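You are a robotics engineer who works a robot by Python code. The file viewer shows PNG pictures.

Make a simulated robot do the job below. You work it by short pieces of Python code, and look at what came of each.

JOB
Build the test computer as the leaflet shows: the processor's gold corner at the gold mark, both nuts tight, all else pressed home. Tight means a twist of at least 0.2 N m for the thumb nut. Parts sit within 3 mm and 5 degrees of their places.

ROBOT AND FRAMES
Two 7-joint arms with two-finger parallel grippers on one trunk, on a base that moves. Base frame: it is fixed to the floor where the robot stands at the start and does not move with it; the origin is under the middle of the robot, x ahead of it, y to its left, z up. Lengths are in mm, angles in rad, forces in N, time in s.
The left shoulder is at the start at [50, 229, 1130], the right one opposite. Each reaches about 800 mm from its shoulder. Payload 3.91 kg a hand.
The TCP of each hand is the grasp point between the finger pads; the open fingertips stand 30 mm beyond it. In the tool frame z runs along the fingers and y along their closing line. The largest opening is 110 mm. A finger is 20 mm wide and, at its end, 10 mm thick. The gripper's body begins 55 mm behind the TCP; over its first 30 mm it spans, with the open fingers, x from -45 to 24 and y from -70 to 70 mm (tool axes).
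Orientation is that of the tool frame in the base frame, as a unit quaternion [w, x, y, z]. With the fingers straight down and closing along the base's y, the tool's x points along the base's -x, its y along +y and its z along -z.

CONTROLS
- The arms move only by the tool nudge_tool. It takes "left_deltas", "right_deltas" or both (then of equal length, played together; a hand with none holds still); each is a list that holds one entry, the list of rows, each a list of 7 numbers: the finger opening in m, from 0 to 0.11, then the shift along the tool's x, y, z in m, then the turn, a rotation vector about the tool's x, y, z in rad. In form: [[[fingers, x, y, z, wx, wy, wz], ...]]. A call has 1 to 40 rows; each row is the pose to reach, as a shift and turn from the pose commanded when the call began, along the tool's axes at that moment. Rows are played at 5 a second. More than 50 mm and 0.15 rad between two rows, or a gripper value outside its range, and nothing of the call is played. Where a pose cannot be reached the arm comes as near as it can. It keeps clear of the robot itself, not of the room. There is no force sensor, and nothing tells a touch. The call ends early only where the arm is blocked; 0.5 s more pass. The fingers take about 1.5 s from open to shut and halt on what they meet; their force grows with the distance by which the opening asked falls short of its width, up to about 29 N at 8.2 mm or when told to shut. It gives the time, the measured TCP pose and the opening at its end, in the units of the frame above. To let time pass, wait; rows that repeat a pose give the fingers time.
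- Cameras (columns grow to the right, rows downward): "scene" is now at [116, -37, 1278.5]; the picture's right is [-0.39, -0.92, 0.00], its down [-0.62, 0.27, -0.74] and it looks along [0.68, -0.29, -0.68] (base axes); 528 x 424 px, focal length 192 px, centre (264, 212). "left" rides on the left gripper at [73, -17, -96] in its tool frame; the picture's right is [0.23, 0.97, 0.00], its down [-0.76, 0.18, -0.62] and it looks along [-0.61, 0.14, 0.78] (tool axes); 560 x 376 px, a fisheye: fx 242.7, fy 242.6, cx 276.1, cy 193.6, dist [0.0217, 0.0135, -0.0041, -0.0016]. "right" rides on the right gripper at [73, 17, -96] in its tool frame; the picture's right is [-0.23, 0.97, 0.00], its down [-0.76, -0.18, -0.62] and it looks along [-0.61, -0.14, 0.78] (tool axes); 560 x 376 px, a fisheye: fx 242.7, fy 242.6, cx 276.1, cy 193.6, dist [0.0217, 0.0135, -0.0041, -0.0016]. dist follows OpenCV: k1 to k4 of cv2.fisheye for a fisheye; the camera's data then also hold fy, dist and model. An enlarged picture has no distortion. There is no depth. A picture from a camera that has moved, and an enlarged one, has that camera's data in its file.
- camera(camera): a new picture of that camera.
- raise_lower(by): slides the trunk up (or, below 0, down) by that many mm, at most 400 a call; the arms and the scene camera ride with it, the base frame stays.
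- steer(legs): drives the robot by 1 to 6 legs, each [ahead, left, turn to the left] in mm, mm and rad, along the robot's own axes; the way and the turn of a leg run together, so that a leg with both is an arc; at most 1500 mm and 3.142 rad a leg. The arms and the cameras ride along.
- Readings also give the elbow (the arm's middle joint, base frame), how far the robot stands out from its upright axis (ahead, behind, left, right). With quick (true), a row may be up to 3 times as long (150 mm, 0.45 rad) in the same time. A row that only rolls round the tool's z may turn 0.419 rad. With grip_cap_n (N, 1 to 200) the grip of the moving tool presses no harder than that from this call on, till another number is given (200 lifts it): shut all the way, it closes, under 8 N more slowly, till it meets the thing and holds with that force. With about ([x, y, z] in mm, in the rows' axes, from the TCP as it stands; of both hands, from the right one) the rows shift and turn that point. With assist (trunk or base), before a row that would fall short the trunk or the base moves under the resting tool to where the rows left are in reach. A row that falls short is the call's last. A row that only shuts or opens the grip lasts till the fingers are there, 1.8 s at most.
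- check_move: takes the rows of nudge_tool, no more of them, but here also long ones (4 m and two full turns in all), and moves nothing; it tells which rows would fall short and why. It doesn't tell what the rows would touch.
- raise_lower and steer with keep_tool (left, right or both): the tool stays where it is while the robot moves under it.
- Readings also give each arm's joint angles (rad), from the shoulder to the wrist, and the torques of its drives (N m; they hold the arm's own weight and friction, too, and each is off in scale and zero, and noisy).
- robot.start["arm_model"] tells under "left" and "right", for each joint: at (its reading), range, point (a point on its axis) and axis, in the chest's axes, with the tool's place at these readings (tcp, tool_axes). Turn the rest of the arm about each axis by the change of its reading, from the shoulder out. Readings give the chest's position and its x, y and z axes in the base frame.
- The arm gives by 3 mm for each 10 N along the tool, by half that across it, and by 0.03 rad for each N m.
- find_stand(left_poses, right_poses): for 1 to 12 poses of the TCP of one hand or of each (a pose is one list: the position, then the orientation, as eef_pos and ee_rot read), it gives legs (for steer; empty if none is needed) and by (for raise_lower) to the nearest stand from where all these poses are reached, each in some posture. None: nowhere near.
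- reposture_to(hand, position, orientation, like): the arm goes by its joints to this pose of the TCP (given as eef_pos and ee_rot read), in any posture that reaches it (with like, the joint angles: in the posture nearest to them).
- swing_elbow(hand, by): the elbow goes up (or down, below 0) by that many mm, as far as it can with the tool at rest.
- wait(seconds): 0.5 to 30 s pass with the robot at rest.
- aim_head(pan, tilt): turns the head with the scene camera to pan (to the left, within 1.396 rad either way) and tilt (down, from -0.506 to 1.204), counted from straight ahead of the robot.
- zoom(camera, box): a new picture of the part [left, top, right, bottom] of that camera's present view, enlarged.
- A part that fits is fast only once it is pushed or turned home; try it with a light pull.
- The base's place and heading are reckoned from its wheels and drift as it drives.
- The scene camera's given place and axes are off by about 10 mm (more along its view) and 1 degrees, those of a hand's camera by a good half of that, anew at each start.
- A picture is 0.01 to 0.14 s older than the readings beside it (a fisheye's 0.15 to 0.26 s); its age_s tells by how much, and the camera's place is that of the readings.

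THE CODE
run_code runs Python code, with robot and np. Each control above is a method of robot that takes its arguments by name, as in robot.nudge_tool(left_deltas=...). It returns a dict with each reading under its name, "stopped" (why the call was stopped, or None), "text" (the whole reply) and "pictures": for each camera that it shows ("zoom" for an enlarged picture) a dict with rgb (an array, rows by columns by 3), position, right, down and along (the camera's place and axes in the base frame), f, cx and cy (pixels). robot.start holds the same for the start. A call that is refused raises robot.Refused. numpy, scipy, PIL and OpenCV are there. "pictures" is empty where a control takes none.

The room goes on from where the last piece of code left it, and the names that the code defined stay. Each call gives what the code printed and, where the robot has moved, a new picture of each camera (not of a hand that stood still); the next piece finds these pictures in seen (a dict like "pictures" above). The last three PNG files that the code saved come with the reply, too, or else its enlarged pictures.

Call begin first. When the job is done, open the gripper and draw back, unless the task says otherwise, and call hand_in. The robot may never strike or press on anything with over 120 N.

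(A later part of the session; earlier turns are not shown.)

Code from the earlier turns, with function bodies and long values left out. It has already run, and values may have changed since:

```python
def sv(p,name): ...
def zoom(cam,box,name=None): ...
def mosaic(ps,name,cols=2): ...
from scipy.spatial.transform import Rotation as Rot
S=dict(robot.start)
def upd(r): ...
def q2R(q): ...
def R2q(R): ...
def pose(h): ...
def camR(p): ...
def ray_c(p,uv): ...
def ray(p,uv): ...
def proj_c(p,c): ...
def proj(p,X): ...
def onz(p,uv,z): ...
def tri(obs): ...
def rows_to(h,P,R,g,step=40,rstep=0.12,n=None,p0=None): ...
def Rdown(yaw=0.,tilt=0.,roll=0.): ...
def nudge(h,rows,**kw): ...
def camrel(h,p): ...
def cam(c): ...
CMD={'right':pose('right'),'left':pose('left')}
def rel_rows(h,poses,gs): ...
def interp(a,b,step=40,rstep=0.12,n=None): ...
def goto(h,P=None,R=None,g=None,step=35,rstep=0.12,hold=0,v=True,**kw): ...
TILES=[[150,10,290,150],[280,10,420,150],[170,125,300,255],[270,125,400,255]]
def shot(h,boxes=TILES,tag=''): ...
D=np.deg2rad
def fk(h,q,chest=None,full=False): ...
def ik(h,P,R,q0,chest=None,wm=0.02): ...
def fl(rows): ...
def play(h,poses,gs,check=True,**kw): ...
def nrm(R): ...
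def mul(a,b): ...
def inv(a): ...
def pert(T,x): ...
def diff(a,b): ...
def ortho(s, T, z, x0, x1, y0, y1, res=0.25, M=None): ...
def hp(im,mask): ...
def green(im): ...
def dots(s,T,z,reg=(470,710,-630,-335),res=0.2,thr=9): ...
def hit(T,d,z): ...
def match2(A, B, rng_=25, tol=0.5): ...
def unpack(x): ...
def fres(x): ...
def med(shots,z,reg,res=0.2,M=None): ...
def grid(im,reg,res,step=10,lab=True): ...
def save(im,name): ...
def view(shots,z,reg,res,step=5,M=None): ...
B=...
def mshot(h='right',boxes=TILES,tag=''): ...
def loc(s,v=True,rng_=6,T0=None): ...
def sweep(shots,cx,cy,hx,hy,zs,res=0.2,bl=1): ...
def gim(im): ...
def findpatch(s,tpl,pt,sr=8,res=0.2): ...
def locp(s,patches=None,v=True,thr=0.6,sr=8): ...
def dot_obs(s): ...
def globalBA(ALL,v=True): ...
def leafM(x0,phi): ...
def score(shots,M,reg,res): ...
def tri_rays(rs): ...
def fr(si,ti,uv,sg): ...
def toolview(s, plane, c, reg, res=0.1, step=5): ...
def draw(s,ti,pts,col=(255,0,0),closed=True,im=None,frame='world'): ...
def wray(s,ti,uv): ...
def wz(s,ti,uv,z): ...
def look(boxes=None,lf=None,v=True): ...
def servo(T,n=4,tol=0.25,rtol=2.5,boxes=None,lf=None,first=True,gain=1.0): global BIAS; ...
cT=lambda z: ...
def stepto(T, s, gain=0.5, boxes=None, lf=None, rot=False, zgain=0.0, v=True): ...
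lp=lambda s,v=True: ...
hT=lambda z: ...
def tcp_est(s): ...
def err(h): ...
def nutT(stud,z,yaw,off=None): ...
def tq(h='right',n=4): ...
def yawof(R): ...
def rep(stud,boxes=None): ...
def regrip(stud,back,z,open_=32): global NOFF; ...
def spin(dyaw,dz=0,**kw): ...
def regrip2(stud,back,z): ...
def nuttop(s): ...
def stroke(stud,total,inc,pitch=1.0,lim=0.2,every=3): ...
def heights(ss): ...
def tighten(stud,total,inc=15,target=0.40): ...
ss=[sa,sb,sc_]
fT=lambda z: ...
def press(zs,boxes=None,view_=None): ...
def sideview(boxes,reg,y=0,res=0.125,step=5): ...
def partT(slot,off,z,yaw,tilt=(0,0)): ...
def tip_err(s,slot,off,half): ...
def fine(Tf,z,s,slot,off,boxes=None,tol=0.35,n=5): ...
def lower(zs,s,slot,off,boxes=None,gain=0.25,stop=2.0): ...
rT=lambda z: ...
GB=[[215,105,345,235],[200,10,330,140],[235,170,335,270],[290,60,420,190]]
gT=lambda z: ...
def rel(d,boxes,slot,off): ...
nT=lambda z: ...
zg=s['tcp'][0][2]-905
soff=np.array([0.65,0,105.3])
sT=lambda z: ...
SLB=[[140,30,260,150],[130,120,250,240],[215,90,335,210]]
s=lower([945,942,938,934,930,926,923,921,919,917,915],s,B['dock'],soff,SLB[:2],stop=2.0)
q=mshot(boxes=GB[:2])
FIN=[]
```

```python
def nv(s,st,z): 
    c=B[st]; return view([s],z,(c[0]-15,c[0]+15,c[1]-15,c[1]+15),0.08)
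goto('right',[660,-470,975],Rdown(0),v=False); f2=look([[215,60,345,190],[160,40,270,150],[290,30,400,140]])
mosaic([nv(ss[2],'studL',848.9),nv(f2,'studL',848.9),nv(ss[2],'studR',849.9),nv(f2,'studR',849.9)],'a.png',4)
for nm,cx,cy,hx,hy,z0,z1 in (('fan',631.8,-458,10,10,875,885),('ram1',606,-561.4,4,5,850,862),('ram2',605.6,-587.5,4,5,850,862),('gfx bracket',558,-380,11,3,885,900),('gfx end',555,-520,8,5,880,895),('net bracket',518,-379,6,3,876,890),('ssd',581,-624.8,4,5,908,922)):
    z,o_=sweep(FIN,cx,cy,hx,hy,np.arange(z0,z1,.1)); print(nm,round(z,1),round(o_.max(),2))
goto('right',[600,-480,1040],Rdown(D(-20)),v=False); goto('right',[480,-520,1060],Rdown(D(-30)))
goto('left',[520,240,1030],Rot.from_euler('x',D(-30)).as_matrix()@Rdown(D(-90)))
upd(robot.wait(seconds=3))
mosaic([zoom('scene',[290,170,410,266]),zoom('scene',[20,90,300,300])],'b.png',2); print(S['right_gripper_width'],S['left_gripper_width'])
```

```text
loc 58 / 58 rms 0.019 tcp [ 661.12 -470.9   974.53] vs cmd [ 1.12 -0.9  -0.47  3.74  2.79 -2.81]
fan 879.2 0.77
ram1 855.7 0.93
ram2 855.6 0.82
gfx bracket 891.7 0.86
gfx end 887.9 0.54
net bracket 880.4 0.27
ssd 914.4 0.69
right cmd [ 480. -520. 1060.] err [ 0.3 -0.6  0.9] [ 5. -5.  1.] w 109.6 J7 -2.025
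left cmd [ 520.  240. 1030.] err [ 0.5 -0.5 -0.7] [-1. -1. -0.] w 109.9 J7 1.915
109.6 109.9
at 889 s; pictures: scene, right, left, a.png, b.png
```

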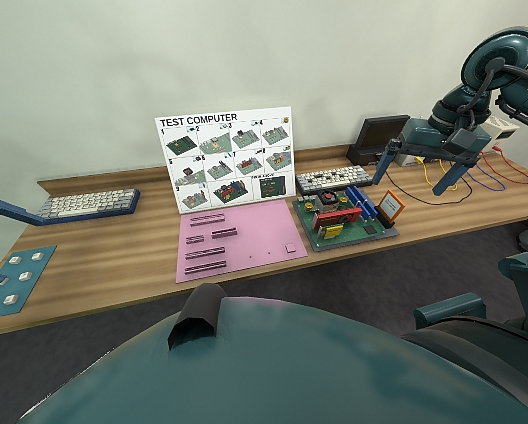

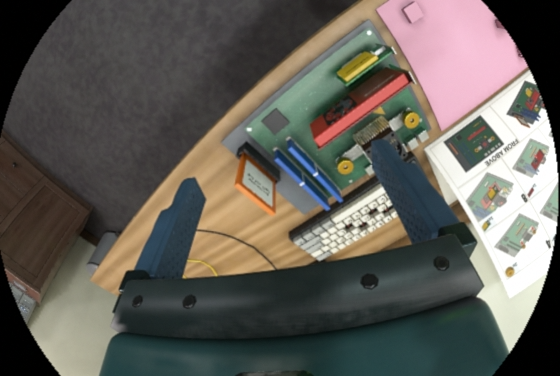

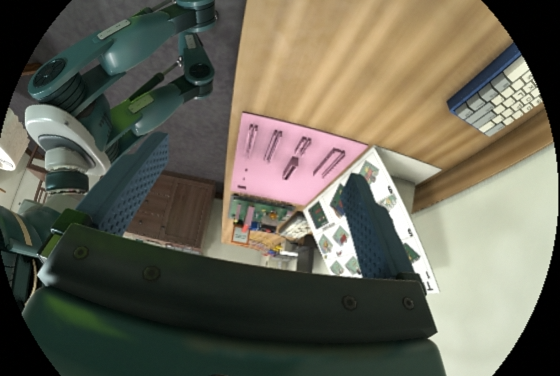

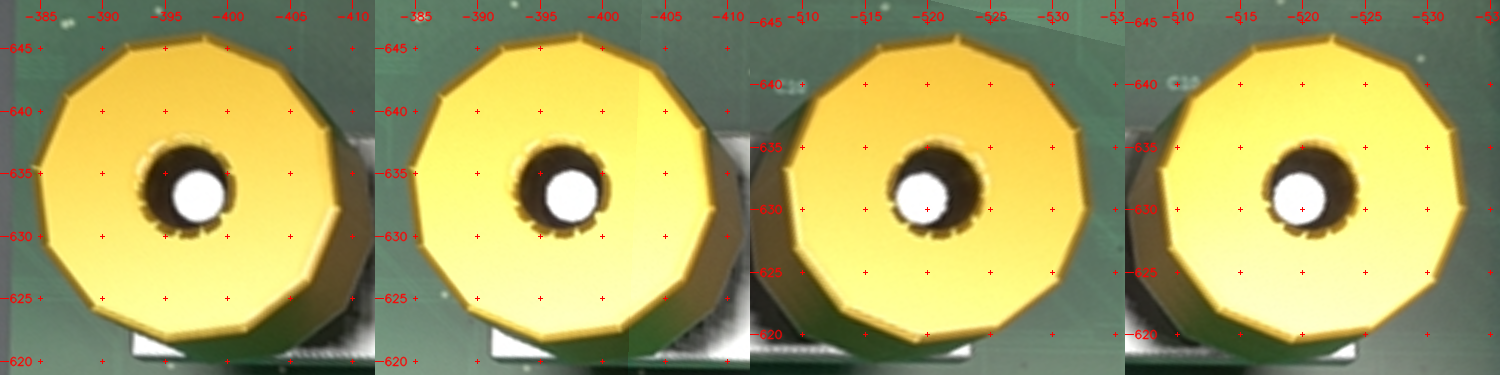

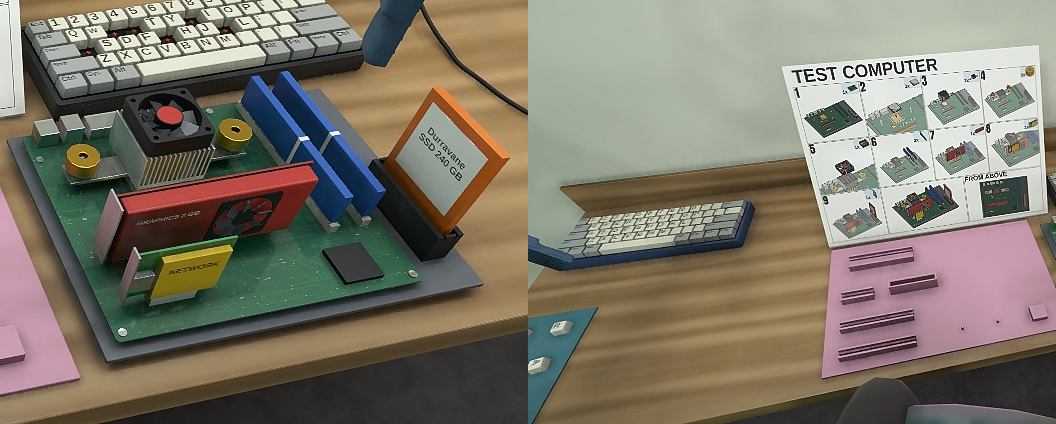

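Request:
hand_in()

```text
Handed in.
```

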